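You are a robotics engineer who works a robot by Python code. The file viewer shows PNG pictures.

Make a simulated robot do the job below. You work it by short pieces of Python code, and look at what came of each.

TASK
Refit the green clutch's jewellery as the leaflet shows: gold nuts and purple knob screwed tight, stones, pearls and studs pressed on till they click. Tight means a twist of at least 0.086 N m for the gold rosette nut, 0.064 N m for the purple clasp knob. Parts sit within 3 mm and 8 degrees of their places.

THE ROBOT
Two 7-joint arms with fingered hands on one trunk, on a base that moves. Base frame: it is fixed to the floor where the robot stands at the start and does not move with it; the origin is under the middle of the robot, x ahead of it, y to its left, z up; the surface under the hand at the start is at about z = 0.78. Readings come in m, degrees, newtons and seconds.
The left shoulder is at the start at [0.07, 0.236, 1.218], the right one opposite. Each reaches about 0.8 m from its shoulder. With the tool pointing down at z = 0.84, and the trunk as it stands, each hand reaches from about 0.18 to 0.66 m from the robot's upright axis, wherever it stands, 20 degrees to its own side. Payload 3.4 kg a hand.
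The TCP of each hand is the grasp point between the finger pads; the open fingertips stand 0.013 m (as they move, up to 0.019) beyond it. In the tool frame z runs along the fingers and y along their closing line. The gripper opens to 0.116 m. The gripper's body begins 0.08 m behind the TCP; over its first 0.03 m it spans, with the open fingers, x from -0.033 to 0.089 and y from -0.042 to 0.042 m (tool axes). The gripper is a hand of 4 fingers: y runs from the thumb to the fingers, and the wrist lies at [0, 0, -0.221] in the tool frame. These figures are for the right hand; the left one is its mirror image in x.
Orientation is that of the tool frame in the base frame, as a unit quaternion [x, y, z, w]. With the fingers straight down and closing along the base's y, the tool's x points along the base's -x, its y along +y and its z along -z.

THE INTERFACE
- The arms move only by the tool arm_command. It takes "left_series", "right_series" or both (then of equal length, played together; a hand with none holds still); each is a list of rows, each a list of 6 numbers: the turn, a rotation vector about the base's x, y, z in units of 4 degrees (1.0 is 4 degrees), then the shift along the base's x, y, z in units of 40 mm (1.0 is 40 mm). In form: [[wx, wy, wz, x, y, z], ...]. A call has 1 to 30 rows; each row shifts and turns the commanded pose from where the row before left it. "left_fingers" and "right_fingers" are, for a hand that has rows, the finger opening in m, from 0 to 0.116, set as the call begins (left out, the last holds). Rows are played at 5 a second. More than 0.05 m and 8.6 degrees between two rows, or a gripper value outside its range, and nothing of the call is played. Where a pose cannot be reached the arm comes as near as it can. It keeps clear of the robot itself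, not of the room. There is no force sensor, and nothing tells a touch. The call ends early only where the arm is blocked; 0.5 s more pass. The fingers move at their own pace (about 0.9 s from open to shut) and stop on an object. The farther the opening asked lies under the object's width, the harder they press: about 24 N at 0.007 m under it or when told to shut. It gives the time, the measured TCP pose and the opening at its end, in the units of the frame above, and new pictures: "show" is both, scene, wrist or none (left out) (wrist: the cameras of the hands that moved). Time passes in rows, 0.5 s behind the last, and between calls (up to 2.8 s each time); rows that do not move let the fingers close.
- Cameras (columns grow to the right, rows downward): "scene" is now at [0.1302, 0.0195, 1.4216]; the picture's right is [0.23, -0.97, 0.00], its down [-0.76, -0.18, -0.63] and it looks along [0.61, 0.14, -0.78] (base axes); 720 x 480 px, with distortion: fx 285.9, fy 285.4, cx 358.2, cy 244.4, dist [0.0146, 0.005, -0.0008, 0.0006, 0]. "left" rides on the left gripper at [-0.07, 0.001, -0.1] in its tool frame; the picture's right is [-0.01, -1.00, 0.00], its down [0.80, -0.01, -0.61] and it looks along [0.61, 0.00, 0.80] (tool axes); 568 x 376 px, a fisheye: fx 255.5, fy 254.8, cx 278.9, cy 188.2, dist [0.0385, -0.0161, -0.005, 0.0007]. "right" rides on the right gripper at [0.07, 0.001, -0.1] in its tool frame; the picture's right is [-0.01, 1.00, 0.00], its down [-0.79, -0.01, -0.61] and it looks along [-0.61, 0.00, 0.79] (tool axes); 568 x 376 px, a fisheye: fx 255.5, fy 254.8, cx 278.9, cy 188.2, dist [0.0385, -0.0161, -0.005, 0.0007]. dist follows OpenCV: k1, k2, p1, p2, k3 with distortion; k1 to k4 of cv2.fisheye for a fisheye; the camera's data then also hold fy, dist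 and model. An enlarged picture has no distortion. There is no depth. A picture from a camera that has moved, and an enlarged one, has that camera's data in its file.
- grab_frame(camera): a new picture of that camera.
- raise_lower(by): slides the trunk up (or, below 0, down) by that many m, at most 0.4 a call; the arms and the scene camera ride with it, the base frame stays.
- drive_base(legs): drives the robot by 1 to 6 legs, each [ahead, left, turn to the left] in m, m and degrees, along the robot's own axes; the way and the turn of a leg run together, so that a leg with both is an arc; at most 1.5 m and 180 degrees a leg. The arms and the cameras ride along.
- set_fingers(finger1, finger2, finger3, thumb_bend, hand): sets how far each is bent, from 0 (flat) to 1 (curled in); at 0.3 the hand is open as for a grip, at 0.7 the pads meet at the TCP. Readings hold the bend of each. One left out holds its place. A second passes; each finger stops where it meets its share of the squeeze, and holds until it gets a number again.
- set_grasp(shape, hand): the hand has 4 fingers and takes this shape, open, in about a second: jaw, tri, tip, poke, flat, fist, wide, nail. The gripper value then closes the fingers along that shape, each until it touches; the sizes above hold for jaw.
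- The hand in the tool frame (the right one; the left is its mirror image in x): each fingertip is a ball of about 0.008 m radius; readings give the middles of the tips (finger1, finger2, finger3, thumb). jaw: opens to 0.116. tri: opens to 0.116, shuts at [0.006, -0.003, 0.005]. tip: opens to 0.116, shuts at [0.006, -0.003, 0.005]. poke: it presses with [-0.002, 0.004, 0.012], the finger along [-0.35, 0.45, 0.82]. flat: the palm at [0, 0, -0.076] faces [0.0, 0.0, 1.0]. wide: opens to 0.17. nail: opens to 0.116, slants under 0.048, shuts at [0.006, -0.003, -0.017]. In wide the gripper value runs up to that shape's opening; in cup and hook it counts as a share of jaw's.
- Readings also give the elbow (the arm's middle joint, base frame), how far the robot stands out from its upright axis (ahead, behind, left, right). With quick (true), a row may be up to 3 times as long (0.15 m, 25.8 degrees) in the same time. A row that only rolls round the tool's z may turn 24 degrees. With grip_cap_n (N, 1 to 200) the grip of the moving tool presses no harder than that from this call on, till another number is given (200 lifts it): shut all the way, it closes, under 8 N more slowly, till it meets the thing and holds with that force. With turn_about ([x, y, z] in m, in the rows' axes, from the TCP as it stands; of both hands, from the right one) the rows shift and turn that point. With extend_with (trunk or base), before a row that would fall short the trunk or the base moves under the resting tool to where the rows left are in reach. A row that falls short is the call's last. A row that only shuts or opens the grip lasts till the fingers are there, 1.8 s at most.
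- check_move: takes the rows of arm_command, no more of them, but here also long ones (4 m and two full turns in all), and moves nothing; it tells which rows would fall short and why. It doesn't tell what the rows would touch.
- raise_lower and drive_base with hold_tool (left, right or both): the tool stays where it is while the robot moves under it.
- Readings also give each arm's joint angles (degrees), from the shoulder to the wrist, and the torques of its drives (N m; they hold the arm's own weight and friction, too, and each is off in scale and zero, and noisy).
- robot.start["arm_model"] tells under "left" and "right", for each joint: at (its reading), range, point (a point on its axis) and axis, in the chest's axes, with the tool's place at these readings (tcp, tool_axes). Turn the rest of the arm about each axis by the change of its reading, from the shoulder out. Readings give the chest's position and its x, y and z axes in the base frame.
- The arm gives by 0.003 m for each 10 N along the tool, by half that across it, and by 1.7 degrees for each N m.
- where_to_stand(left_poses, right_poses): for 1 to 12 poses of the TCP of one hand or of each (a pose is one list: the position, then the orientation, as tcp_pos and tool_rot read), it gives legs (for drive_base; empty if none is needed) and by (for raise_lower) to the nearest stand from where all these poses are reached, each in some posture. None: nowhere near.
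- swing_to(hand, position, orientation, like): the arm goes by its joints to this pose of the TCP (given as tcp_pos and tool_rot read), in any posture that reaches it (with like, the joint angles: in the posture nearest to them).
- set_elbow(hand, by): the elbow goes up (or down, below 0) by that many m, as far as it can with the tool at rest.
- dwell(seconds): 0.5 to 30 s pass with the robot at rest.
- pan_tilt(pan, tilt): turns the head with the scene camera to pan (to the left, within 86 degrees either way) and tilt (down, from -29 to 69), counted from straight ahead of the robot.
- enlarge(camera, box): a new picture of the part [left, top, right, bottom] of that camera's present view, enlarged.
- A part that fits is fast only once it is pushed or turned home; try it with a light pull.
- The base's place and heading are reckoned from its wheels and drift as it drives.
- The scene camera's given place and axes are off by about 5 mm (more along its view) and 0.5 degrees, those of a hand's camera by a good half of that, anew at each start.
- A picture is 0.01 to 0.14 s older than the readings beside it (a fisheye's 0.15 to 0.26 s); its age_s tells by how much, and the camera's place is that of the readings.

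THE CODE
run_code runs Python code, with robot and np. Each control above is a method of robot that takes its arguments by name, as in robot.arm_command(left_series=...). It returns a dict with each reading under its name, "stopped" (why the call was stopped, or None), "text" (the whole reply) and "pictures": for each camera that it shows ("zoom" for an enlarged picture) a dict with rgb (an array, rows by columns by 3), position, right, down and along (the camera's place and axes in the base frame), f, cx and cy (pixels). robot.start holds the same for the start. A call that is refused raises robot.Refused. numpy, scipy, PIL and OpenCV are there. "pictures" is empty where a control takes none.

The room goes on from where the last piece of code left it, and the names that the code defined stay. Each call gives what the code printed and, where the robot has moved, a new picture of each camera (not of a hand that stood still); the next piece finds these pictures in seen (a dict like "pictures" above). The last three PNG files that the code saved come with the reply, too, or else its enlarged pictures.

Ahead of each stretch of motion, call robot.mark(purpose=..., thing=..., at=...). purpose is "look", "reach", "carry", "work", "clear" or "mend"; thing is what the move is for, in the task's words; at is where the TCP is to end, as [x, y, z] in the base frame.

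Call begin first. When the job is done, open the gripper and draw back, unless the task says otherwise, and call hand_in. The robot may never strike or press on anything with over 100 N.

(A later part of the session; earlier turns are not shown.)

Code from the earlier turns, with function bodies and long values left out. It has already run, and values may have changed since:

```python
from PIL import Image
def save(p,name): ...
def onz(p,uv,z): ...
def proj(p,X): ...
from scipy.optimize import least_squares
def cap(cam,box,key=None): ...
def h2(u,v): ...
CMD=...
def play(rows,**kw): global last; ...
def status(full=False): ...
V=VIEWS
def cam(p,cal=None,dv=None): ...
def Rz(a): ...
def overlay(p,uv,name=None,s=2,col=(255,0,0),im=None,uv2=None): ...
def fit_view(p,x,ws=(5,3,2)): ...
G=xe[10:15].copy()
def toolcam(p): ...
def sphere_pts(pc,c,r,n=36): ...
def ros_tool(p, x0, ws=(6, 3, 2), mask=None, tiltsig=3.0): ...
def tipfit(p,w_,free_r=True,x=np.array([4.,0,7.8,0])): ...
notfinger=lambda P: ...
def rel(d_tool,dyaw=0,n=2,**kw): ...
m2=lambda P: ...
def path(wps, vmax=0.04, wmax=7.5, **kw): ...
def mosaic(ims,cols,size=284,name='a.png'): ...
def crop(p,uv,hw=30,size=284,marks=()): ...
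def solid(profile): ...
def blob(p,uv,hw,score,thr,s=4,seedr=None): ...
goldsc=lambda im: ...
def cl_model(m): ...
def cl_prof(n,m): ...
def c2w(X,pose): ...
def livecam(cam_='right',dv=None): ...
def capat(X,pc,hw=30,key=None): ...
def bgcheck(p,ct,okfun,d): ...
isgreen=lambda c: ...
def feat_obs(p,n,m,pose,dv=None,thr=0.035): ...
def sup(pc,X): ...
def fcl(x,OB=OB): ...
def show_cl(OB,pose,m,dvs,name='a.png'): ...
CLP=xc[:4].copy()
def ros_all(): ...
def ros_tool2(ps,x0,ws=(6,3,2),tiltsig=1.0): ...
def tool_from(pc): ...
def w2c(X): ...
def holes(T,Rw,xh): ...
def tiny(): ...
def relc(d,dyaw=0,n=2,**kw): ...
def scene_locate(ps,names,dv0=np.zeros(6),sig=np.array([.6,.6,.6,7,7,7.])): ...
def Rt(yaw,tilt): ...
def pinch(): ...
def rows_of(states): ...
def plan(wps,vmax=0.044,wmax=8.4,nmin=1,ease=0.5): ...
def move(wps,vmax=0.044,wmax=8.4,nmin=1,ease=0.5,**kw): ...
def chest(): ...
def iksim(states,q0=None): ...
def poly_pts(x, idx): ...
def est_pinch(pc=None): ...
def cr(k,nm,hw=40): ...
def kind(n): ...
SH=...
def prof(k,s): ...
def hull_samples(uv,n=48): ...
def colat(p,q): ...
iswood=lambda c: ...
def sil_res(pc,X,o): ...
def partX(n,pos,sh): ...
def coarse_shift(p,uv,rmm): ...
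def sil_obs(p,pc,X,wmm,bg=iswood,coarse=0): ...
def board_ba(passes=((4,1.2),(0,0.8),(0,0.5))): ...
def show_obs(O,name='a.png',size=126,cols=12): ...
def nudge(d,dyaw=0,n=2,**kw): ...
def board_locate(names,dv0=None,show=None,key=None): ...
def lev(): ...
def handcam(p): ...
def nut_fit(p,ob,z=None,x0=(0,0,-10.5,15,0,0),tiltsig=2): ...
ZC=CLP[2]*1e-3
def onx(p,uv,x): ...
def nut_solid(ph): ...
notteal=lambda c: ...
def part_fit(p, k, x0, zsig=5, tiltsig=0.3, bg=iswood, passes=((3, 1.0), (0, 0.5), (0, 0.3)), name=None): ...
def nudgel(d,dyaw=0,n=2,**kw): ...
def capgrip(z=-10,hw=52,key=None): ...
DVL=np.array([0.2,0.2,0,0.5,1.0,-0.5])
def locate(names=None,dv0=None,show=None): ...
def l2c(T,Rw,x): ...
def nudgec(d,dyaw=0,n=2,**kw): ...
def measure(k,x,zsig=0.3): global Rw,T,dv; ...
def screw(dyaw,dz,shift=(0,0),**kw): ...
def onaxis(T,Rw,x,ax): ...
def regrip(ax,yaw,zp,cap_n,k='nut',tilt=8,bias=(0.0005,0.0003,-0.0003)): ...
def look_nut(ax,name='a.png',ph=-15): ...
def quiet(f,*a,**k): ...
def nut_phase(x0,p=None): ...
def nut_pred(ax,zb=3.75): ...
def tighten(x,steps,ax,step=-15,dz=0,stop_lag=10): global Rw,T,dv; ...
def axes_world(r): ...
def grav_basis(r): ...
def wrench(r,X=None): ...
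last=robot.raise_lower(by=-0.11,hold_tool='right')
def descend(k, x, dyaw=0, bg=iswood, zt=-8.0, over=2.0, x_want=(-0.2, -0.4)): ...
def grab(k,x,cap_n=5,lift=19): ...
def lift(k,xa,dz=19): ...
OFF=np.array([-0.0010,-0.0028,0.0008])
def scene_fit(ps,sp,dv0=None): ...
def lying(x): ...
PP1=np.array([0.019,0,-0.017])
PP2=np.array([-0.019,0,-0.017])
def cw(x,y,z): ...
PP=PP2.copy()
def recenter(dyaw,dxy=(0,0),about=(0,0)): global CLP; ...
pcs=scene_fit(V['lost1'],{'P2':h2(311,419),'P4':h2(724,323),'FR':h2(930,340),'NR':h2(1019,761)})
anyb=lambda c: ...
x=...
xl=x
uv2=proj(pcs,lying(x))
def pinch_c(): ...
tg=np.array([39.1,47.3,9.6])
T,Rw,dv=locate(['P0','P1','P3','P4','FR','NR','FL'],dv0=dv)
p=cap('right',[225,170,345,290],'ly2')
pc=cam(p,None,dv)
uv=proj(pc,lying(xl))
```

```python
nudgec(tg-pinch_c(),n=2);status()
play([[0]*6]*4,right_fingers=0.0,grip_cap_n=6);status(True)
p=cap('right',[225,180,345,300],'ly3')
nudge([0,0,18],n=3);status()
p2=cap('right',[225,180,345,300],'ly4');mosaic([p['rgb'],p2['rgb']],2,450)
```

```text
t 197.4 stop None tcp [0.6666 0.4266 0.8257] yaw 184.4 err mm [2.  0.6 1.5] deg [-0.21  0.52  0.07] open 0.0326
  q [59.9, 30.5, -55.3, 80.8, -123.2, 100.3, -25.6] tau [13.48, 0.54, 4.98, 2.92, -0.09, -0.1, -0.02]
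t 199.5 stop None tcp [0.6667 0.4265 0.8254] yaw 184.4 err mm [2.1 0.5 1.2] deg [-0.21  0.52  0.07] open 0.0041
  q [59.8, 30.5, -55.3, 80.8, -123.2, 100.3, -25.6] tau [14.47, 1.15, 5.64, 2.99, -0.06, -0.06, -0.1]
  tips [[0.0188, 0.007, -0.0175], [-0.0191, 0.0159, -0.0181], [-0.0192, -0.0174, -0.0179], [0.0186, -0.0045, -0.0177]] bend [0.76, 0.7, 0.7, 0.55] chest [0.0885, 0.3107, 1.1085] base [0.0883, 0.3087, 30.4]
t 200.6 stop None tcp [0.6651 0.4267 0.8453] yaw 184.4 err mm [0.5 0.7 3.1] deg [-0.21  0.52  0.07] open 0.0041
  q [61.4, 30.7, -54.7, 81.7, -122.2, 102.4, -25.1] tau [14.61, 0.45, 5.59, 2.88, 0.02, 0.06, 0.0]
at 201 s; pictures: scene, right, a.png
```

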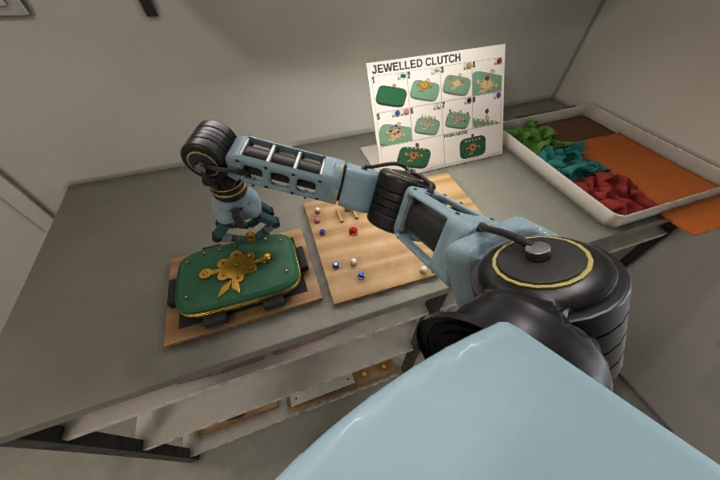

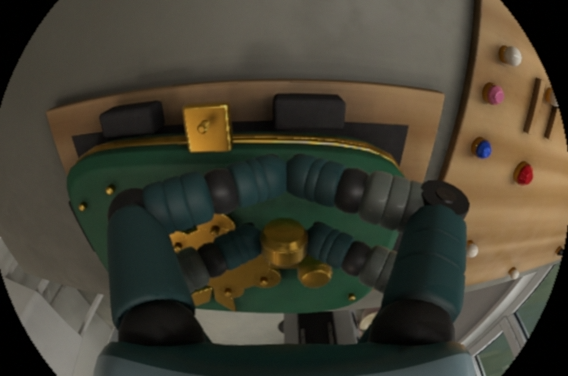

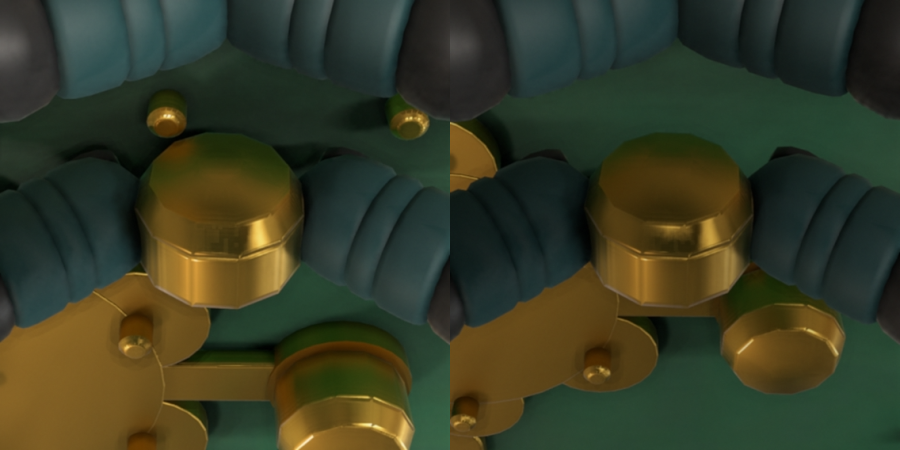

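```python
OFFc=pinch()-(T+Rw@PP);OFFc[2]=0;OFFc=np.array([-0.0035,-0.0028,-0.0005])
wps=[(cw(42,35,40)+OFFc,184,-12),(cw(54,-28,40)+OFFc,184,-52),(cw(56,-36,24)+OFFc,184,-62)]
st,rows=plan(wps,vmax=0.025,wmax=7);print(len(rows),robot.check_move(right_series=rows.tolist())['text'][:400]);print(np.round(iksim(st))[::3])
tiny()
```

```text
10 every row is in reach
right fingertips at the last pose, as now bent (base frame): [[0.581, 0.398, 0.89], [0.564, 0.388, 0.856], [0.561, 0.421, 0.856], [0.58, 0.41, 0.89]]
[[  61.   32.  -55.   87. -125.  102.  -22.    0.]
 [  57.   38.  -60.  109. -139.  102.   -9.    0.]
 [  55.   40.  -73.  124. -163.  107.    3.    0.]
 [  83.   35. -113.  126. -163.  108.   32.    0.]]
at 201 s; pictures: scene, t.png
```

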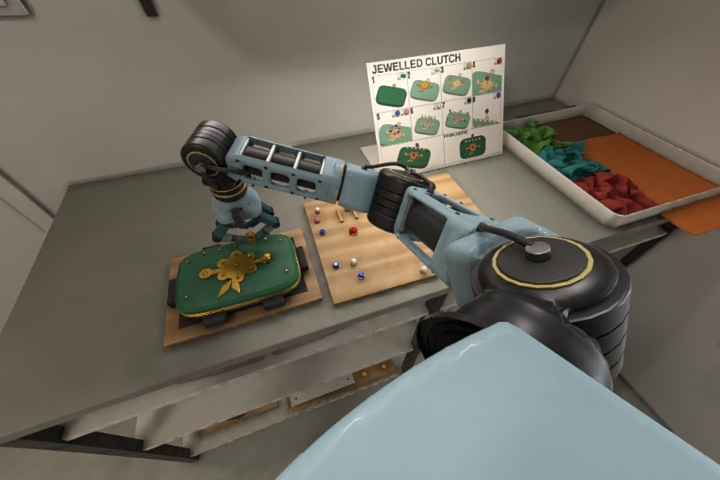

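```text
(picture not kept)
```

```python
wps=[(cw(42,35,42)+OFFc,188,-12),(cw(53,-26,42)+OFFc,222,-50),(cw(55,-35,25)+OFFc,228,-60)]
st,rows=plan(wps,vmax=0.02,wmax=6.5);Q=iksim(st);print(len(rows));print(np.round(Q)[::3],np.round(Q[-1]))
if np.abs(Q[:,4]).max()<158 and np.abs(Q[:,5]).max()<112:
    move(wps,vmax=0.02,wmax=6.5);status(True)
    p=cap('right',[205,160,365,320],'ly5');save(p,'a.png')
    c=cap('scene',[225,240,325,310]);save(c,'b.png')
```

```text
14
[[  61.   32.  -55.   86. -124.  102.  -24.    0.]
 [  58.   38.  -57.  102. -131.   99.  -23.    0.]
 [  54.   47.  -60.  119. -140.   89.  -25.    0.]
 [  47.   58.  -63.  132. -153.   74.  -27.    0.]
 [   4.   47.  -25.  136. -163.   61.  -54.    5.]] [ -13.   12.   -7.  136. -163.   61.  -93.    5.]
at 201 s; pictures: none, as the robot has not moved
```

```python
for tl in (-50,-55):
  for yw in (170,185,200,215):
    wps=[(cw(42,35,42)+OFFc,184+(yw-184)*.1,-12),(cw(53,-26,42)+OFFc,184+(yw-184)*.85,tl+9),(cw(55,-35,12)+OFFc,yw,tl)]
    st,rows=plan(wps,vmax=0.02,wmax=6.5);Q=iksim(st);print(tl,yw,np.round(Q[-1]),np.round(np.abs(np.diff(Q[:,:7],axis=0)).max()))
print(last['right_elbow'])
```

```text
-50 170 [  67.   34.  -90.  118. -157.  114.   26.    0.] 10.0
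-50 185 [  64.   42.  -89.  125. -163.  103.   14.    0.] 12.0
-50 200 [  72.   50.  -98.  131. -163.   87.    9.    0.] 21.0
-50 215 [  85.   57. -112.  134. -163.   69.    4.    0.] 45.0
-55 170 [  75.   31. -101.  117. -154.  114.   34.    0.] 14.0
-55 185 [  74.   40. -102.  125. -163.  104.   23.    0.] 15.0
-55 200 [  92.   44. -121.  131. -163.   86.   25.    0.] 28.0
-55 215 [ 117.   36. -146.  134. -163.   65.   35.    5.] 51.0
[0.522, 0.1526, 1.0025]
at 201 s; pictures: none, as the robot has not moved
```

```python
for tl in (-50,-56):
  for yw in (185,200,215,230):
    wps=[(cw(30,45,42)+OFFc,184+(yw-184)*.1,-10),(cw(-58,36,42)+OFFc,184+(yw-184)*.85,tl+9),(cw(-66,34,12)+OFFc,yw,tl)]
    st,rows=plan(wps,vmax=0.02,wmax=6.5);Q=iksim(st);print(tl,yw,np.round(Q[-1]),np.round(np.abs(np.diff(Q[:,:7],axis=0)).max()))
```

```text
-50 185 [  66.   19.  -82.   90. -163.   94.    4.    0.] 7.0
-50 200 [  64.   26.  -81.   98. -163.   82.   -7.    0.] 7.0
-50 215 [  56.   32.  -72.  102. -163.   71.  -24.    0.] 6.0
-50 230 [  53.   37.  -67.  103. -154.   58.  -41.    0.] 6.0
-56 185 [  71.   19.  -92.   91. -163.   93.   12.    0.] 9.0
-56 200 [  75.   27.  -97.   99. -163.   80.    7.    0.] 12.0
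-56 215 [  78.   34. -101.  105. -163.   64.    0.    0.] 21.0
-56 230 [  51.   39.  -68.  106. -162.   53.  -36.    0.] 6.0
at 201 s; pictures: none, as the robot has not moved
```

```python
robot.mark(purpose='mend',thing='gold nut',at=list(cw(-66,34,0)))
wps=[(cw(30,45,42)+OFFc,189,-10),(cw(-58,36,42)+OFFc,223,-45),(cw(-66,34,25)+OFFc,230,-54)]
move(wps,vmax=0.02,wmax=6.5);status(True)
T,Rw,dv=locate(dv0=dv);print(pinch_c())
p=cap('right',[205,160,365,320],'ly5');save(p,'a.png')
```

```text
t 203.8 stop None tcp [0.6404 0.5491 0.8615] yaw 230.0 err mm [-1.   1.4  1. ] deg [-0.24  0.14 -0.17] open 0.0041
  q [52.4, 39.0, -66.9, 107.3, -157.4, 57.3, -38.4] tau [11.71, 1.44, 6.04, 3.51, -0.29, -0.45, -0.07]
  tips [[0.0188, 0.007, -0.0175], [-0.0191, 0.0159, -0.0181], [-0.0192, -0.0174, -0.0179], [0.0186, -0.0045, -0.0177]] bend [0.76, 0.7, 0.7, 0.55] chest [0.089, 0.3105, 1.1068] base [0.0883, 0.3087, 30.4]
locate ['P0'] dv [ 0.02 -0.    0.12  1.14  2.27 -0.41] sd [0.49 0.25 1.32] cost 1.1 pinch-cmd [1.3 3.4 1.9] rot [-0.31  0.07  0.09]
[-66.7679  31.8782  26.3837]
at 204 s; pictures: scene, right, a.png
```

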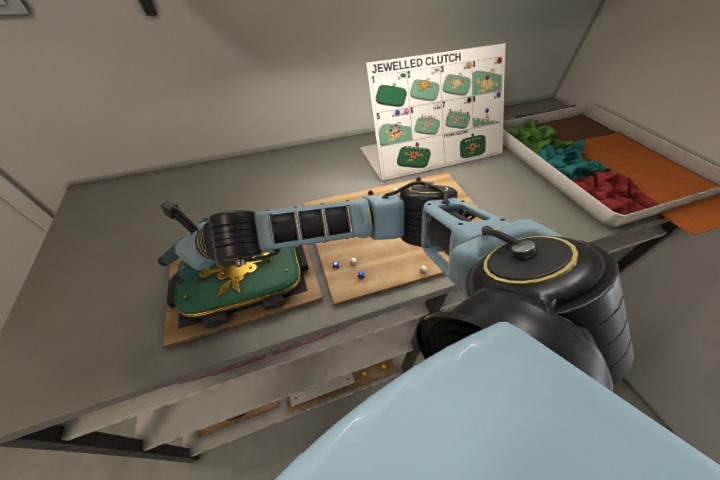

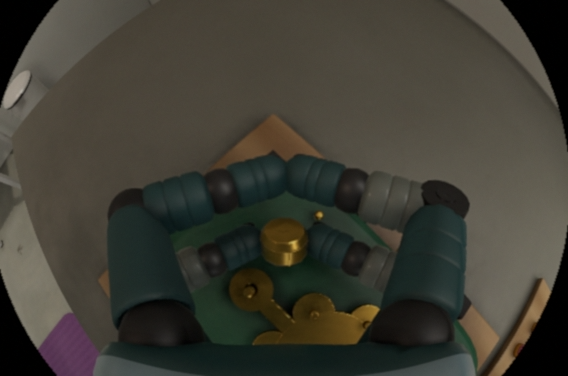

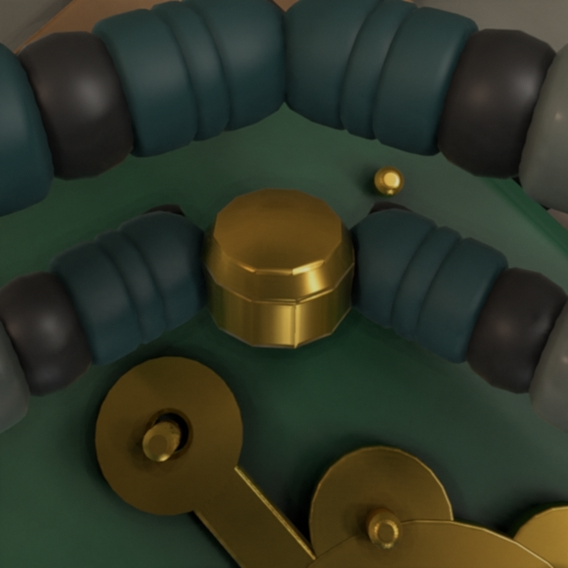

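```python
import inspect
print(CMD,PP,PP1,PP2)
status(True)
```

```text
{'pos': array([0.6414, 0.5477, 0.8605]), 'R': array([[ 0.3778,  0.766 ,  0.52  ],
       [ 0.4503, -0.6428,  0.6197],
       [ 0.809 , -0.    , -0.5878]]), 'yaw': np.float64(229.99999999999997), 'tilt': np.float64(-54.0)} [-0.019  0.    -0.017] [ 0.019  0.    -0.017] [-0.019  0.    -0.017]
t 203.8 stop None tcp [0.6404 0.5491 0.8615] yaw 230.0 err mm [-1.   1.4  1. ] deg [-0.24  0.14 -0.17] open 0.0041
  q [52.4, 39.0, -66.9, 107.3, -157.4, 57.3, -38.4] tau [11.71, 1.44, 6.04, 3.51, -0.29, -0.45, -0.07]
  tips [[0.0188, 0.007, -0.0175], [-0.0191, 0.0159, -0.0181], [-0.0192, -0.0174, -0.0179], [0.0186, -0.0045, -0.0177]] bend [0.76, 0.7, 0.7, 0.55] chest [0.089, 0.3105, 1.1068] base [0.0883, 0.3087, 30.4]
at 204 s; pictures: none, as the robot has not moved
```

```python
p=livecam();save(p,'a.png')
ps=robot.grab_frame(camera='scene')['pictures']['scene'];
X=pinch();u=proj(dict(ps,dist=None),X) if False else None
print(w2c(pinch()))
```

```text
[[-63.4185  30.3358  24.5   ]]
at 204 s; pictures: a.png
```

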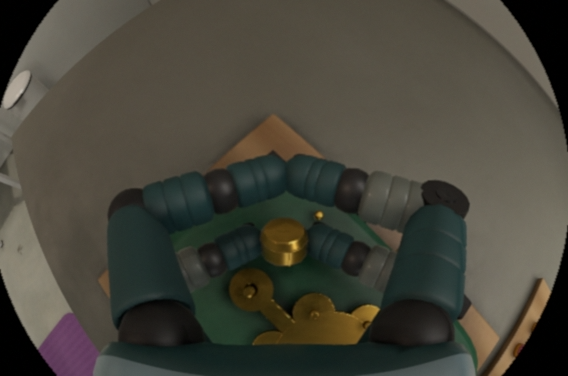

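```python
p=cap('right',[215,170,355,310]);save(p,'a.png')
ps=robot.grab_frame(camera='scene')['pictures']['scene']
print({k:v for k,v in ps.items() if k!='rgb'})
Image.fromarray(ps['rgb']).save('b.png')
```

```text
{'position': array([0.2079, 0.3154, 1.3106]), 'right': array([-0.2674, -0.9636,  0.0022]), 'down': array([-0.7492,  0.2065, -0.6294]), 'along': array([ 0.606 , -0.17  , -0.7771]), 'f': 285.9, 'cx': 358.2, 'cy': 244.4, 'fy': 285.4, 'dist': array([ 0.0146,  0.005 , -0.0008,  0.0006,  0.    ]), 'model': 'radial', 'age_s': 0.047}
at 204 s; pictures: a.png, b.png
```

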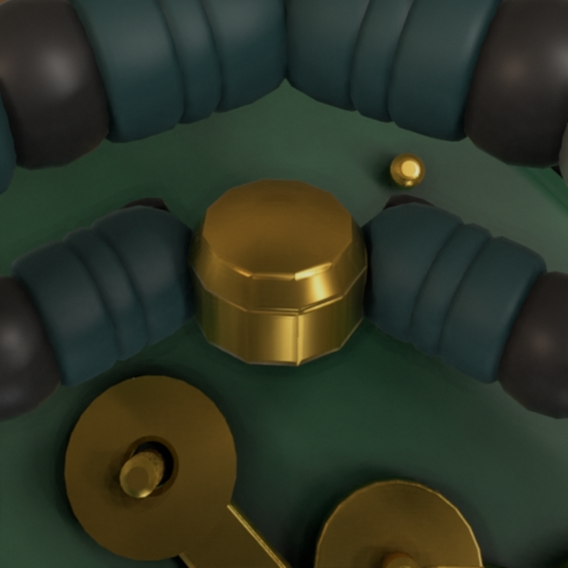

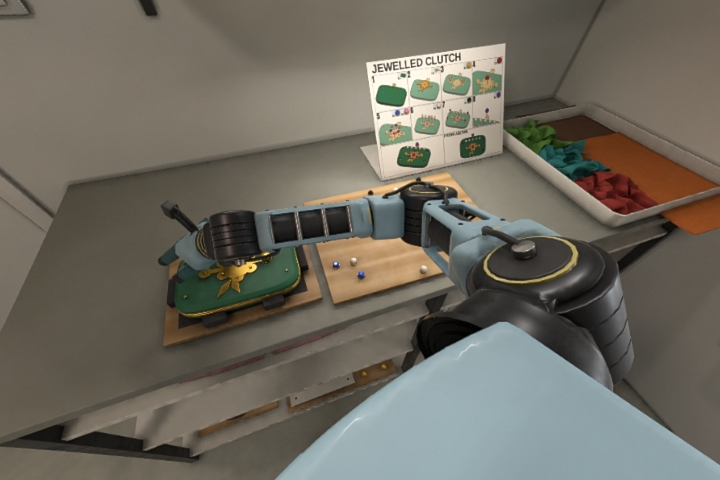

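```python
print(wrench(last))
robot.mark(purpose='mend',thing='gold nut',at=[float(v) for v in CMD['pos']+[0,0,-0.0145]])
nudgec([1.0,0,-14.5],n=4);status(True);print(wrench(last))
try:
    T,Rw,dv=locate(dv0=dv);print(pinch_c())
except Exception as e: print('loc',e)
p=cap('right',[215,170,355,310]);save(p,'a.png')
```

```text
[-1.7376 -1.8078  0.7581  0.0515]
t 205.1 stop None tcp [0.6411 0.5478 0.8486] yaw 230.0 err mm [-0.3  1.1  2.6] deg [-0.33  0.21 -0.06] open 0.0041
  q [51.1, 38.7, -67.4, 106.1, -159.0, 55.7, -37.8] tau [11.75, 0.26, 5.65, 2.38, -0.45, -0.5, -0.05]
  tips [[0.0188, 0.007, -0.0175], [-0.0191, 0.0159, -0.0181], [-0.0192, -0.0174, -0.0179], [0.0186, -0.0045, -0.0177]] bend [0.76, 0.7, 0.7, 0.55] chest [0.089, 0.3104, 1.1068] base [0.0883, 0.3087, 30.4]
[ 1.3704  1.7933 -2.0823  0.0098]
locate ['P0'] dv [ 0.01 -0.01  0.15  2.19  2.42 -0.25] sd [0.49 0.2  1.32] cost 2.2 pinch-cmd [1.4 4.6 1.9] rot [-0.3   0.18  0.  ]
[-66.9188  32.0269  11.9302]
at 205 s; pictures: scene, right, a.png
```

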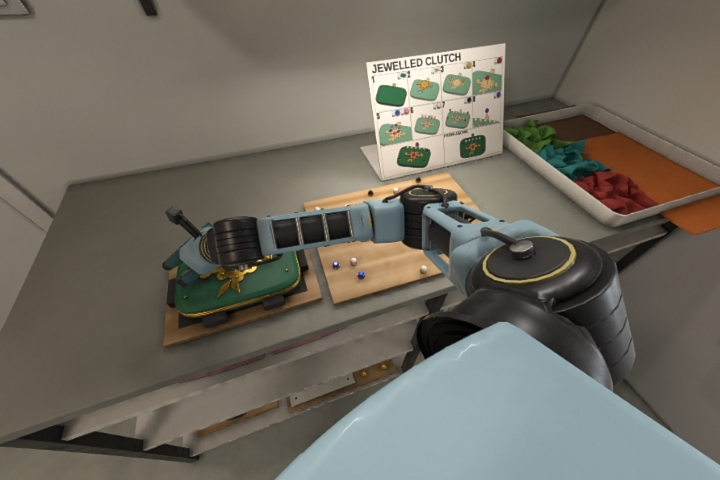

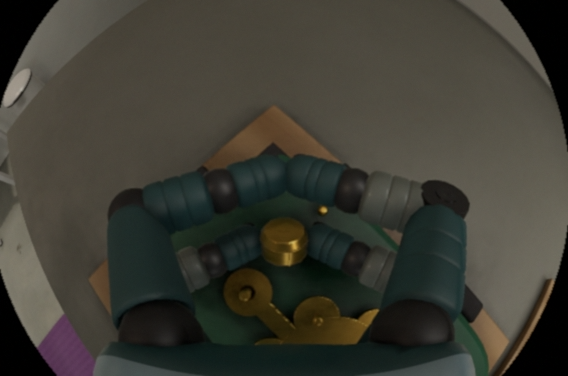

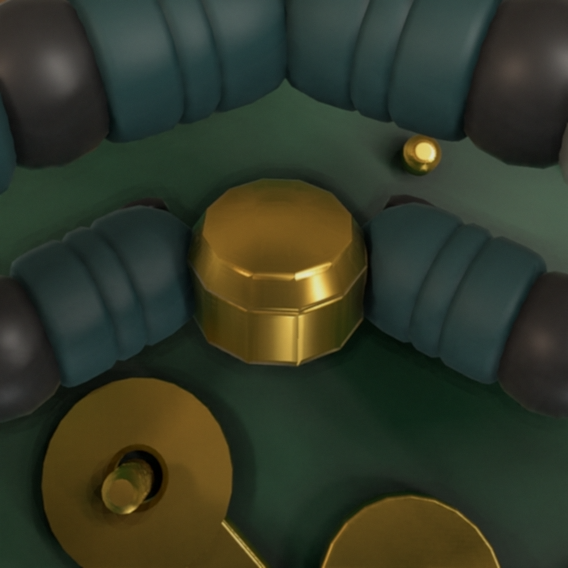

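```python
nudge([0,0,-2.2],n=1);status();print(wrench(last))
play([[0]*6]*2,right_fingers=0.031);status(True)
p=cap('right',[215,170,355,310]);save(p,'a.png')
```

```text
t 205.6 stop None tcp [0.6411 0.548  0.8466] yaw 230.0 err mm [-0.3  1.3  2.8] deg [-0.33  0.21 -0.06] open 0.0041
  q [51.0, 38.6, -67.5, 105.9, -159.2, 55.5, -37.8] tau [11.69, 0.45, 5.68, 2.65, -0.51, -0.51, -0.03]
[ 1.274   1.6342 -1.5989 -0.0224]
t 206.7 stop None tcp [0.6411 0.5479 0.8465] yaw 230.0 err mm [-0.3  1.2  2.7] deg [-0.33  0.21 -0.06] open 0.0307
  q [51.0, 38.6, -67.5, 105.9, -159.2, 55.5, -37.8] tau [12.1, 1.0, 6.21, 3.13, -0.34, -0.38, -0.09]
  tips [[0.0192, 0.0228, -0.0171], [-0.0186, 0.0241, -0.0174], [-0.0188, -0.024, -0.0185], [0.0185, -0.0232, -0.0168]] bend [0.63, 0.63, 0.63, 0.48] chest [0.089, 0.3104, 1.1068] base [0.0883, 0.3087, 30.4]
at 207 s; pictures: scene, right, a.png
```

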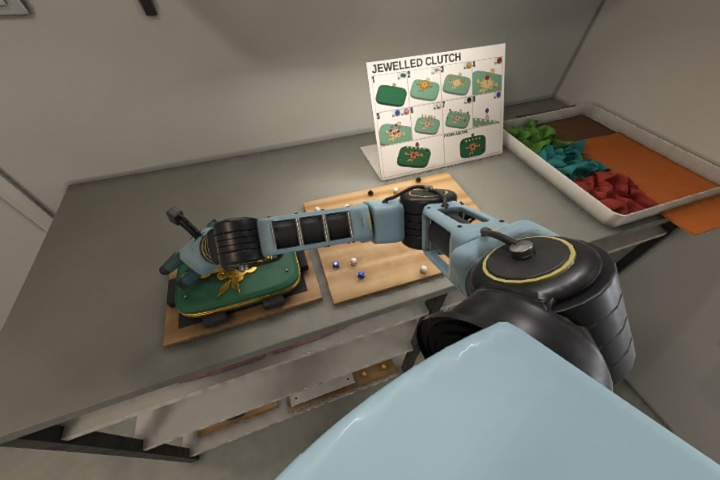

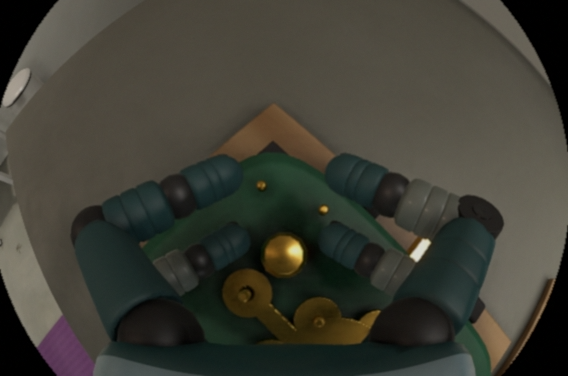

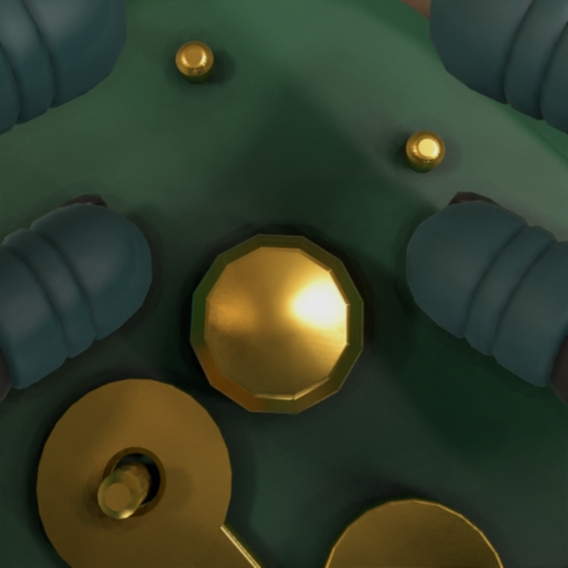

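```python
T,Rw,dv=locate(dv0=dv);print(pinch_c())
x,c,im=measure('nut',[-3,0,-10,0,0,0],zsig=3)
Image.fromarray(im).save('a.png')
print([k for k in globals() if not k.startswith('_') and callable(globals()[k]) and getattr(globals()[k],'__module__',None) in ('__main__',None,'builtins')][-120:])
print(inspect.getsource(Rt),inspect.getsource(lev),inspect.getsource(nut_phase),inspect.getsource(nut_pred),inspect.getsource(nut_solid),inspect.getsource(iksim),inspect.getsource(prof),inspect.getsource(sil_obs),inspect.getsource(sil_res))
```

```text
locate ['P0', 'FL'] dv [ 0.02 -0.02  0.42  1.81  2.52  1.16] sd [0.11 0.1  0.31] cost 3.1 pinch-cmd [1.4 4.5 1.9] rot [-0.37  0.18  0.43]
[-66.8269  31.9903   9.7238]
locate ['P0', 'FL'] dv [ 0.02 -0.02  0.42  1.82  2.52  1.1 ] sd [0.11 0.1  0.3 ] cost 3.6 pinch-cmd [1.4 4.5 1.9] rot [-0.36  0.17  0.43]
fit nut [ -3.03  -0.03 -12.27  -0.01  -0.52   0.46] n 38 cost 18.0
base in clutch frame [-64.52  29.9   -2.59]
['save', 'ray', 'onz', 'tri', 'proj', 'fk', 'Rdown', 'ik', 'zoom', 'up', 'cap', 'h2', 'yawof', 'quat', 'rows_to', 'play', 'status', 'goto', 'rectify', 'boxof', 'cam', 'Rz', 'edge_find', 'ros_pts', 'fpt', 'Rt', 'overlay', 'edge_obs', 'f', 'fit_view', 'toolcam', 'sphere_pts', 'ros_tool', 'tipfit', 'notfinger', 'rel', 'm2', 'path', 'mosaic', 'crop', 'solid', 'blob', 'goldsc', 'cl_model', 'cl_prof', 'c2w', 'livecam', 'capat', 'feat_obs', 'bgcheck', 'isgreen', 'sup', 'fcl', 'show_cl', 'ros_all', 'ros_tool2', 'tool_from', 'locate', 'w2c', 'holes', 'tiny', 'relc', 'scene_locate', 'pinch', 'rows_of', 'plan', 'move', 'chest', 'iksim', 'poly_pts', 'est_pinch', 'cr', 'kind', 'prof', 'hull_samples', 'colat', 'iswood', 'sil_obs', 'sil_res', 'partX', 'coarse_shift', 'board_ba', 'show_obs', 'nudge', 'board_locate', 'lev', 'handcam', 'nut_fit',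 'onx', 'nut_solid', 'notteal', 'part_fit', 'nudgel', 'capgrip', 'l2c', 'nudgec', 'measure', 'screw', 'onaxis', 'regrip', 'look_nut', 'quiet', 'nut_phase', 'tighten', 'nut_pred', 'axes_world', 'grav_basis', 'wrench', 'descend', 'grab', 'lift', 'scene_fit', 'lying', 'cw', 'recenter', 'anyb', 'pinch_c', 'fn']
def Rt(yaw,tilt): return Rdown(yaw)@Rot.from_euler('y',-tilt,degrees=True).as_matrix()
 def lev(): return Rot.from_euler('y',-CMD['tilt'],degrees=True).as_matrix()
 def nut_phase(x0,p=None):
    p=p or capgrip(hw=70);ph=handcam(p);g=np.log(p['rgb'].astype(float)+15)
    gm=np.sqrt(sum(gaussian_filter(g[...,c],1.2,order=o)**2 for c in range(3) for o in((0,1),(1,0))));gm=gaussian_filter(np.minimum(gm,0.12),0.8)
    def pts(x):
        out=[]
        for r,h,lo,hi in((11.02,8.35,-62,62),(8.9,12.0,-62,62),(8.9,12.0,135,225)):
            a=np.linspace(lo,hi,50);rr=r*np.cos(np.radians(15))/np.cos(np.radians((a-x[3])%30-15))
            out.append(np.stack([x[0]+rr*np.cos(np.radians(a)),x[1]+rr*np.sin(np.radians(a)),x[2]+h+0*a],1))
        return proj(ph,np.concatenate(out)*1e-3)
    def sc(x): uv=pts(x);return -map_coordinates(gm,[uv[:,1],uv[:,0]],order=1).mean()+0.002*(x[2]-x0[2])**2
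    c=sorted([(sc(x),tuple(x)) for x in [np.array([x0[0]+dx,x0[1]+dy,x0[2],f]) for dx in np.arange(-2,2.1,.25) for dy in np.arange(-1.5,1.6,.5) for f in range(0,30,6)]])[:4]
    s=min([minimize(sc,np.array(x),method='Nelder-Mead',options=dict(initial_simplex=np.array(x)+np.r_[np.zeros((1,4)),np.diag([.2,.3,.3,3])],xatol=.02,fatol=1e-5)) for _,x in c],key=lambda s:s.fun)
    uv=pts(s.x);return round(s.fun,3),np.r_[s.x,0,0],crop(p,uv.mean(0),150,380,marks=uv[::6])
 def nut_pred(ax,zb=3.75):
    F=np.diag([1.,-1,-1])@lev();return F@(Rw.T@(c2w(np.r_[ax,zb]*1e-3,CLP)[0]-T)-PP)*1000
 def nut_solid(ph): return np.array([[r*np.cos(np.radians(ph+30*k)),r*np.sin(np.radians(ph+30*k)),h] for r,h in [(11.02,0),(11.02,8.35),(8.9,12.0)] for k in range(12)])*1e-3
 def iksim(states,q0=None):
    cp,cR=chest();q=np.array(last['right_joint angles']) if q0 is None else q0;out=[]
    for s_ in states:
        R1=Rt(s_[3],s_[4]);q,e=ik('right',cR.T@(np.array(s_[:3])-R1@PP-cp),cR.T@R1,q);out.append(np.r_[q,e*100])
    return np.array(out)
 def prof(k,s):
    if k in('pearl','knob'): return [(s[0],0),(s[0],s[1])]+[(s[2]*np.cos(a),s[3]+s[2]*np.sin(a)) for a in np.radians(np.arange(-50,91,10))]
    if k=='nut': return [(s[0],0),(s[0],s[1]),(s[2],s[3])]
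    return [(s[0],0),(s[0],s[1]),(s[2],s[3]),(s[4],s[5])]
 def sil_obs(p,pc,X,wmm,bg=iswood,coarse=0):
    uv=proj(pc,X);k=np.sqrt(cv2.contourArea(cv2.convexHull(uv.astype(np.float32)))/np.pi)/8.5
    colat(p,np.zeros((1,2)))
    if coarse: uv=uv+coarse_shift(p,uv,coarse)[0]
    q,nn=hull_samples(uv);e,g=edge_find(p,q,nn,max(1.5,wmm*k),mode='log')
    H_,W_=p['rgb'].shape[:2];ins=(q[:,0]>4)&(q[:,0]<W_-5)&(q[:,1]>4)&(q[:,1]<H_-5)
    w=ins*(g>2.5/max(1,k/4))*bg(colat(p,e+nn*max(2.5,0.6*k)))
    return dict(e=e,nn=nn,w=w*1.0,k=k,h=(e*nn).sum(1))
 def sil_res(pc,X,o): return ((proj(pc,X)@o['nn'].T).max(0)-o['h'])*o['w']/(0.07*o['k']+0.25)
at 207 s; pictures: a.png
```

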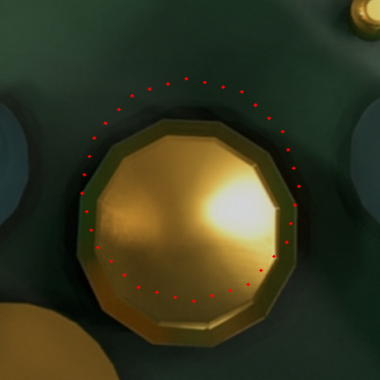

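```python
p=cap('right',[215,170,355,310]);pc=cam(p,None,dv)
print(w2c(onz(pc,(278,324),ZC+0.00835)), w2c(onz(pc,(278,324.5),ZC+0.00835)))
print([w2c(onz(pc,u,ZC+0.00835)) for u in [(191,324),(365,324),(192,300),(192,346),(364,302),(364,348)]])
print('stud top',w2c(onz(pc,(120,493),ZC+0.0117)),'eye centre',w2c(onz(pc,(134,480),ZC+0.004)))
from scipy.spatial import cKDTree
def disc(cx,cy,r,z0,z1,rt=None,step=1.0):
    rt=r if rt is None else rt;P=[]
    for z in np.linspace(z0,z1,max(2,int((z1-z0)/step)+1)):
        rr=r+(rt-r)*(z-z0)/max(z1-z0,1e-6)
        a=np.linspace(0,2*np.pi,max(8,int(2*np.pi*rr/step)),endpoint=False);P.append(np.c_[cx+rr*np.cos(a),cy+rr*np.sin(a),z+0*a])
    for rr in np.arange(0,rt,step):
        a=np.linspace(0,2*np.pi,max(1,int(2*np.pi*rr/step)),endpoint=False);P.append(np.c_[cx+rr*np.cos(a),cy+rr*np.sin(a),z1+0*a])
    return np.concatenate(P)
def partcloud(k,x,y,zb):
    if k=='nut':pr=[(11.02,0),(11.02,8.35),(8.9,12)]
    else: pr=prof(k,SH[k])
    return np.concatenate([disc(x,y,pr[i][0],zb+pr[i][1],zb+max(pr[i+1][1],pr[i][1]+.01),pr[i+1][0]) for i in range(len(pr)-1) if pr[i+1][1]>=pr[i][1]])
RC=np.array([0,0.55]);RING={a:RC+31.07*np.array([np.cos(np.radians(a)),np.sin(np.radians(a))]) for a in range(30,360,60)}
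PXY={'P0':(-64.2,57.2),'P1':(-32.1,57.2),'P2':(0,57.2),'P3':(32.1,57.2),'P4':(64.2,57.2),'FL':(-95.4,43.1),'FR':(95.4,43.1),'NL':(-95.4,-43.15),'NR':(95.4,-43.15)}
OBS={}
for n,xy in PXY.items():OBS[n]=disc(*xy,2.56,0,5.2)
for a,xy in RING.items():OBS['R%d'%a]=disc(*xy,2.56,4,9)
OBS['C']=disc(*RC,2.56,4,9)
OBS['ros']=np.concatenate([disc(*xy,11.4,0,4.1) for xy in RING.values()]+[disc(*RC,27,0,4.1),disc(-60.2,.5,12.1,0,4.1),disc(60.2,.5,12.1,0,4.1)]+[disc(x,.5,3.5,0,4.1) for x in np.r_[-50:-25:2,26:51:2]]+[disc(x,y,7,0,4.1) for x,y in[(0,-44),(0,-52),(-12,-42),(12,-42),(-18,-46),(18,-46)]])
OBS['SL']=disc(-60.2,0,2.6,0,11.7);OBS['SR']=partcloud('nut',60.2,0,3.75)
def fingers(w,widle=None):
    widle=w if widle is None else widle;P=[];Rr=[];I=[]
    for j,(x,ww) in enumerate(((19,w),(-19,widle))):
        for s in(1,-1):
            J=np.array([[x,s*(ww/2+8),-17],[x,s*(ww/2+24.7),-27.5],[x,s*(ww/2+38),-30]]);r=[8,9,10.5]
            for a in range(2):
                for t in np.linspace(0,1,7):P.append(J[a]+t*(J[a+1]-J[a]));Rr.append(r[a]+t*(r[a+1]-r[a]));I.append(j)
    return np.array(P),np.array(Rr),np.array(I)
def clear(pc_,yaw,tilt,w,widle=None,skip=(),obs=None):
    obs=OBS if obs is None else obs
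    P,Rr,I=fingers(w,widle);X=(P-PP1*1000)@(Rz(-CLP[3])@Rt(yaw,tilt)).T+np.array(pc_,float);best=[(99,''),(99,'')]
    for n,C in obs.items():
        if n in skip:continue
        if n not in TREES or TREES[n][0] is not C:TREES[n]=(C,cKDTree(C))
        d=TREES[n][1].query(X)[0]-Rr
        for j in(0,1):best[j]=min(best[j],(round(float(d[I==j].min()),1),n))
    return best
TREES={}
for yaw in range(170,345,10):print(yaw,[clear([-60.7,26.5,8],yaw,t,31,31) for t in(8,14)])
```

```text
[[-61.4367  26.6296   8.35  ]] [[-61.3935  26.5881   8.35  ]]
[array([[-68.8856,  18.8077,   8.35  ]]), array([[-54.0019,  34.4367,   8.35  ]]), array([[-70.9388,  20.8537,   8.35  ]]), array([[-66.8654,  17.1285,   8.35  ]]), array([[-55.9482,  36.2353,   8.35  ]]), array([[-52.0841,  32.3146,   8.35  ]])]
stud top [[-60.4147   0.3421  11.7   ]] eye centre [[-60.3495   1.027    4.    ]]
170 [[(-4.0, 'ros'), (4.1, 'ros')], [(-4.0, 'ros'), (7.3, 'R210')]]
180 [[(-3.5, 'ros'), (0.9, 'R210')], [(-3.5, 'ros'), (4.4, 'R210')]]
190 [[(-1.4, 'ros'), (-0.1, 'R210')], [(-1.4, 'ros'), (2.9, 'R210')]]
200 [[(1.9, 'ros'), (1.2, 'ros')], [(1.9, 'ros'), (5.1, 'R210')]]
210 [[(5.7, 'ros'), (1.2, 'ros')], [(5.7, 'ros'), (5.0, 'R150')]]
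220 [[(3.3, 'P1'), (0.2, 'R150')], [(2.9, 'P1'), (2.3, 'R150')]]
230 [[(-0.1, 'ros'), (0.5, 'R150')], [(-0.1, 'ros'), (2.7, 'R150')]]
240 [[(-3.2, 'ros'), (1.6, 'ros')], [(-3.2, 'ros'), (5.3, 'ros')]]
250 [[(-4.1, 'ros'), (0.6, 'R210')], [(-4.1, 'ros'), (3.6, 'R210')]]
260 [[(-4.1, 'ros'), (-0.0, 'R210')], [(-4.1, 'ros'), (3.5, 'R210')]]
270 [[(-7.8, 'SL'), (1.2, 'ros')], [(-7.8, 'SL'), (5.1, 'ros')]]
280 [[(-7.6, 'SL'), (1.2, 'P1')], [(-7.6, 'SL'), (3.3, 'R150')]]
290 [[(-4.1, 'ros'), (-0.2, 'R150')], [(-4.1, 'ros'), (2.1, 'R150')]]
300 [[(-4.1, 'ros'), (1.2, 'ros')], [(-4.1, 'ros'), (4.0, 'R150')]]
310 [[(-3.0, 'ros'), (2.5, 'ros')], [(-3.0, 'ros'), (6.1, 'ros')]]
320 [[(-1.1, 'ros'), (3.8, 'ros')], [(-1.2, 'ros'), (7.2, 'ros')]]
330 [[(-3.0, 'ros'), (6.0, 'R90')], [(-3.0, 'ros'), (8.4, 'P0')]]
340 [[(-4.0, 'ros'), (2.8, 'P1')], [(-4.0, 'ros'), (6.1, 'P1')]]
at 207 s; pictures: 796_zoom.png
```

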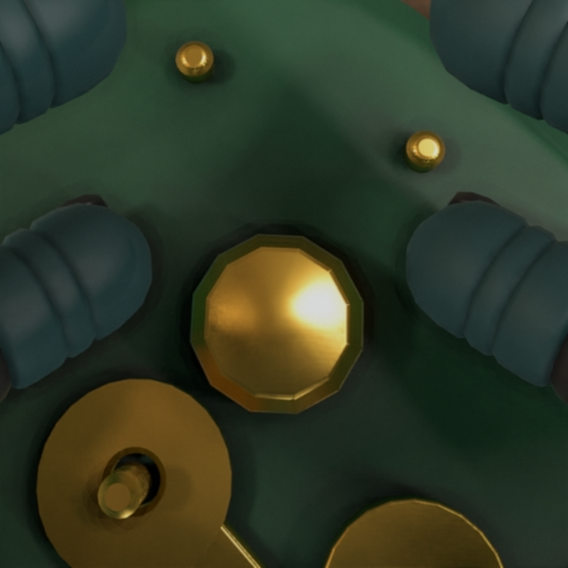

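```python
PP=PP1.copy()
OBS['nut2']=partcloud('nut',-61.4,26.6,0)
def pathclear(wps,w,off=np.zeros(3),widle=None,skip=(),verbose=False,**kw):
    st,rows=plan(wps,**kw);worst=(99,)
    for i,s_ in enumerate(st):
        c=w2c(s_[:3]-off)[0];b=clear(c,s_[3],s_[4],w,widle,skip)
        if verbose:print(np.round(c,1),np.round(s_[3:]),b)
        worst=min(worst,min(b)+(i,))
    return len(st),worst
off=np.array([-.002,-.0035,-.001])
p0=pinch();print(w2c(p0-off))
wps=[(p0+[0,0,0.012],230,-47),(cw(-66,31,40)+off,218,-15),(cw(-61.4,26.6,23)+off,204,12)]
print(pathclear(wps,31,off,verbose=True,ease=0.3))
print(iksim(plan(wps,ease=.3)[0])[::3].round(1))
print(clear([-61.4,26.6,8],204,12,31,31,skip=['nut2']),clear([-61.4,26.6,8],204,12,19,0,skip=['nut2']))
```

```text
[[-81.9935  47.9188  39.5426]]
[-82.   47.9  50.8] [230. -48.] [(37.9, 'P0'), (9.2, 'nut2')]
[-81.1  47.   51.1] [230. -42.] [(38.1, 'P0'), (11.3, 'nut2')]
[-77.7  43.3  49.2] [227. -35.] [(36.0, 'P0'), (11.2, 'SL')]
[-72.7  38.   46.1] [224. -27.] [(30.8, 'nut2'), (10.0, 'SL')]
[-67.9  33.   42.4] [220. -20.] [(25.9, 'nut2'), (11.6, 'SL')]
[-65.4  30.4  38.8] [217. -12.] [(22.2, 'nut2'), (13.6, 'R150')]
[-63.7  28.7  34.9] [213.  -5.] [(18.8, 'nut2'), (15.2, 'R150')]
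[-62.4  27.5  30.7] [210.   1.] [(15.5, 'nut2'), (16.6, 'R150')]
[-61.6  26.8  26.6] [207.   7.] [(12.6, 'nut2'), (17.4, 'R150')]
[-61.4  26.6  23. ] [204.  12.] [(10.3, 'nut2'), (17.2, 'R210')]
(10, (9.2, 'nut2', 0))
[[  54.7   37.5  -67.1  104.6 -150.5   60.6  -42.2    0. ]
 [  62.4   29.8  -65.9   95.9 -132.4   81.4  -45.3    0. ]
 [  67.4   18.8  -63.8   76.6 -119.5   98.2  -43.5    0. ]
 [  71.4    8.   -61.4   51.4 -112.2  106.   -45.1    0. ]]
[(3.8, 'ros'), (3.8, 'ros')] [(5.4, 'ros'), (2.1, 'SL')]
at 207 s; pictures: none, as the robot has not moved
```

```python
def mk(purpose,thing,pinchpos,yaw=None,tilt=None):
    R_=Rt(CMD['yaw'] if yaw is None else yaw,CMD['tilt'] if tilt is None else tilt)
    robot.mark(purpose=purpose,thing=thing,at=[round(float(v),4) for v in np.array(pinchpos)-R_@PP])
mk('mend','gold nut',cw(-61.4,26.6,8),204,12)
move(wps,ease=0.3);status()
T,Rw,dv=locate(dv0=dv);print(pinch_c())
xp=nut_pred((-61.4,26.6),0);print(xp)
c,x,im=nut_phase(np.r_[xp,0]);print(c,x);Image.fromarray(im).save('a.png')
```

```text
t 209.2 stop None tcp [0.6002 0.5155 0.8412] yaw 204.0 err mm [0.7 1.6 1.3] deg [-0.24  0.4  -0.06] open 0.0307
  q [72.2, 8.8, -62.9, 52.0, -110.0, 105.7, -44.6] tau [16.15, -0.71, 4.21, 2.61, 0.07, 0.21, 0.05]
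locate ['P0', 'P1', 'P2', 'P3', 'P4', 'FL', 'FR'] dv [ 0.54  0.12  1.    1.53  3.02 -1.44] sd [0.05 0.05 0.2 ] cost 21.5 pinch-cmd [3.3 4.8 0.3] rot [0.49 0.39 0.98]
[-62.5904  27.9364  22.2905]
[ -1.6201  -0.8564 -22.287 ]
-0.107 [ -0.6115  -0.5172 -21.4712   6.4817   0.       0.    ]
at 209 s; pictures: scene, right, a.png
```

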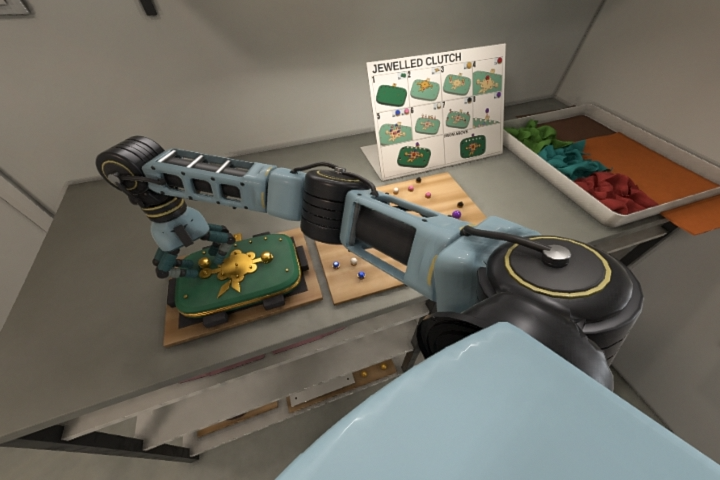

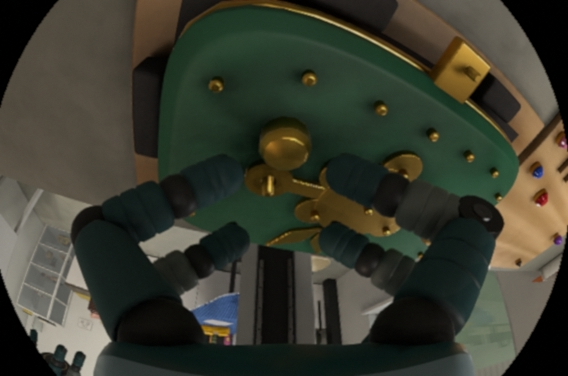

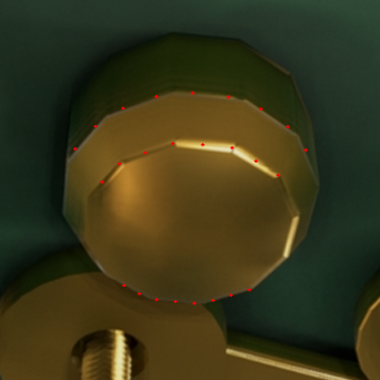

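```python
print(clear([-61.4,26.6,8],200,12,31,31,skip=['nut2']),clear([-61.4,26.6,8],200,12,19,0,skip=['nut2']))
nudgel([-1.2,-0.3,-15.5],dyaw=-5,n=3);status();print(wrench(last))
T,Rw,dv=locate(dv0=dv);print(pinch_c())
xp=nut_pred((-61.4,26.6),0);print(xp)
c,x,im=nut_phase(np.r_[xp,0]);print(c,x);Image.fromarray(im).save('a.png');save(capgrip(hw=70),'b.png')
```

```text
[(2.3, 'ros'), (3.8, 'ros')] [(4.3, 'ros'), (1.8, 'SL')]
t 210.2 stop None tcp [0.598  0.5174 0.8282] yaw 199.0 err mm [0.2 2.5 3.8] deg [-0.24  0.42  0.35] open 0.0309
  q [70.8, 8.5, -62.9, 51.6, -110.4, 104.0, -40.2] tau [13.56, -0.47, 3.49, 2.19, 0.02, -0.06, 0.05]
[ 0.2128  0.1606 -4.1446 -0.1281]
locate ['P0', 'P1', 'P2', 'P3', 'P4', 'FL', 'NL'] dv [ 0.15  0.49  1.02  2.77  1.05 -1.5 ] sd [0.04 0.04 0.04] cost 38.5 pinch-cmd [2.1 5.8 2.5] rot [-0.1   0.88  1.35]
[-62.9508  25.7821   8.9651]
[ 0.4685 -1.7531 -8.9529]
-0.109 [ 1.0561 -1.5332 -8.5711 11.9295  0.      0.    ]
at 210 s; pictures: scene, right, a.png, b.png
```

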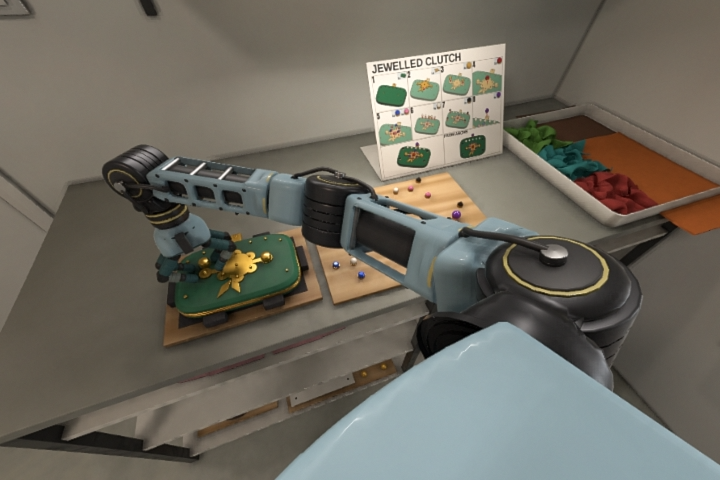

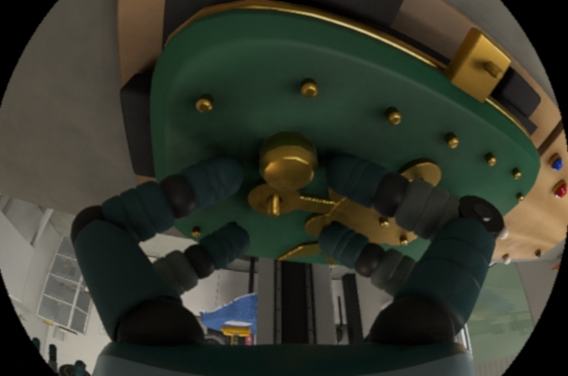

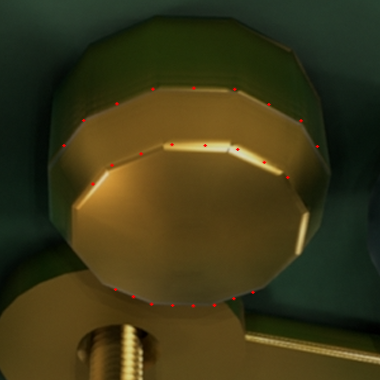

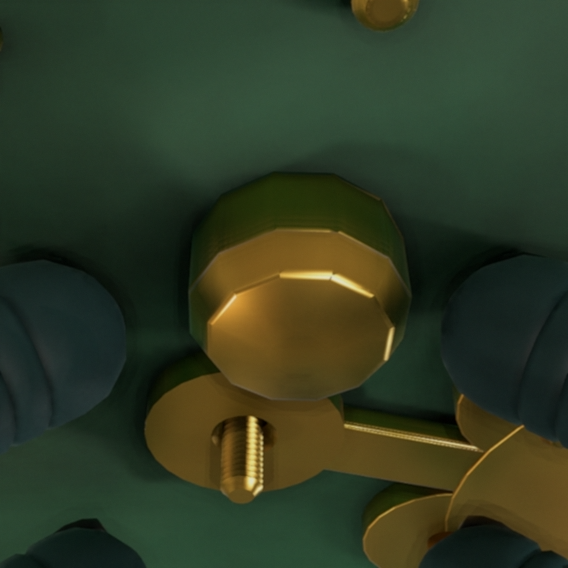

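```python
nudgel([0.6,-0.6,-1.5],dyaw=-2,n=1)
play([[0]*6]*4,right_fingers=0.0,grip_cap_n=5);status(True)
c,xa,i1=nut_phase(np.r_[0,-0.5,-8.2,0]);print(c,xa)
mk('carry','gold nut',cw(-60.2,0,24),260,12)
nudge([0,0,19],n=4);status()
xb,i2=part_fit(capgrip(hw=62),'nut',xa,zsig=0.5,tiltsig=2,bg=notteal,passes=((0,0.8),(0,0.5),(0,0.3)))
c,xc,i3=nut_phase(xa[:4]);print(c,xc);mosaic([i1,i2,i3],3,380)
```

```text
t 212.2 stop None tcp [0.5988 0.5161 0.8277] yaw 197.0 err mm [0.4 0.8 4.8] deg [-0.17  0.05  0.14] open 0.0121
  q [70.5, 9.0, -62.7, 52.2, -110.6, 103.5, -38.2] tau [12.4, -0.53, 2.94, 2.22, 0.08, -0.09, -0.08]
  tips [[0.0186, 0.018, -0.018], [-0.0193, 0.0065, -0.0169], [-0.019, -0.0075, -0.0167], [0.0177, -0.017, -0.0178]] bend [0.69, 0.76, 0.76, 0.48] chest [0.0878, 0.311, 1.1072] base [0.0883, 0.3087, 30.4]
-0.104 [-0.4453 -0.4263 -7.8849 14.8144  0.      0.    ]
t 213.5 stop None tcp [0.5979 0.5167 0.843 ] yaw 197.0 err mm [-0.5  1.4  1.1] deg [-0.33  0.38  0.26] open 0.0119
  q [71.8, 9.4, -62.2, 53.2, -109.6, 105.4, -37.4] tau [15.86, -0.32, 5.01, 2.77, 0.22, 0.17, 0.0]
fit nut [ 0.07 -0.02 -8.48 12.5   1.44 -2.99] n 39 cost 10.6
-0.106 [ 0.6008 -0.2874 -7.9849 14.9598  0.      0.    ]
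at 213 s; pictures: scene, right, a.png
```

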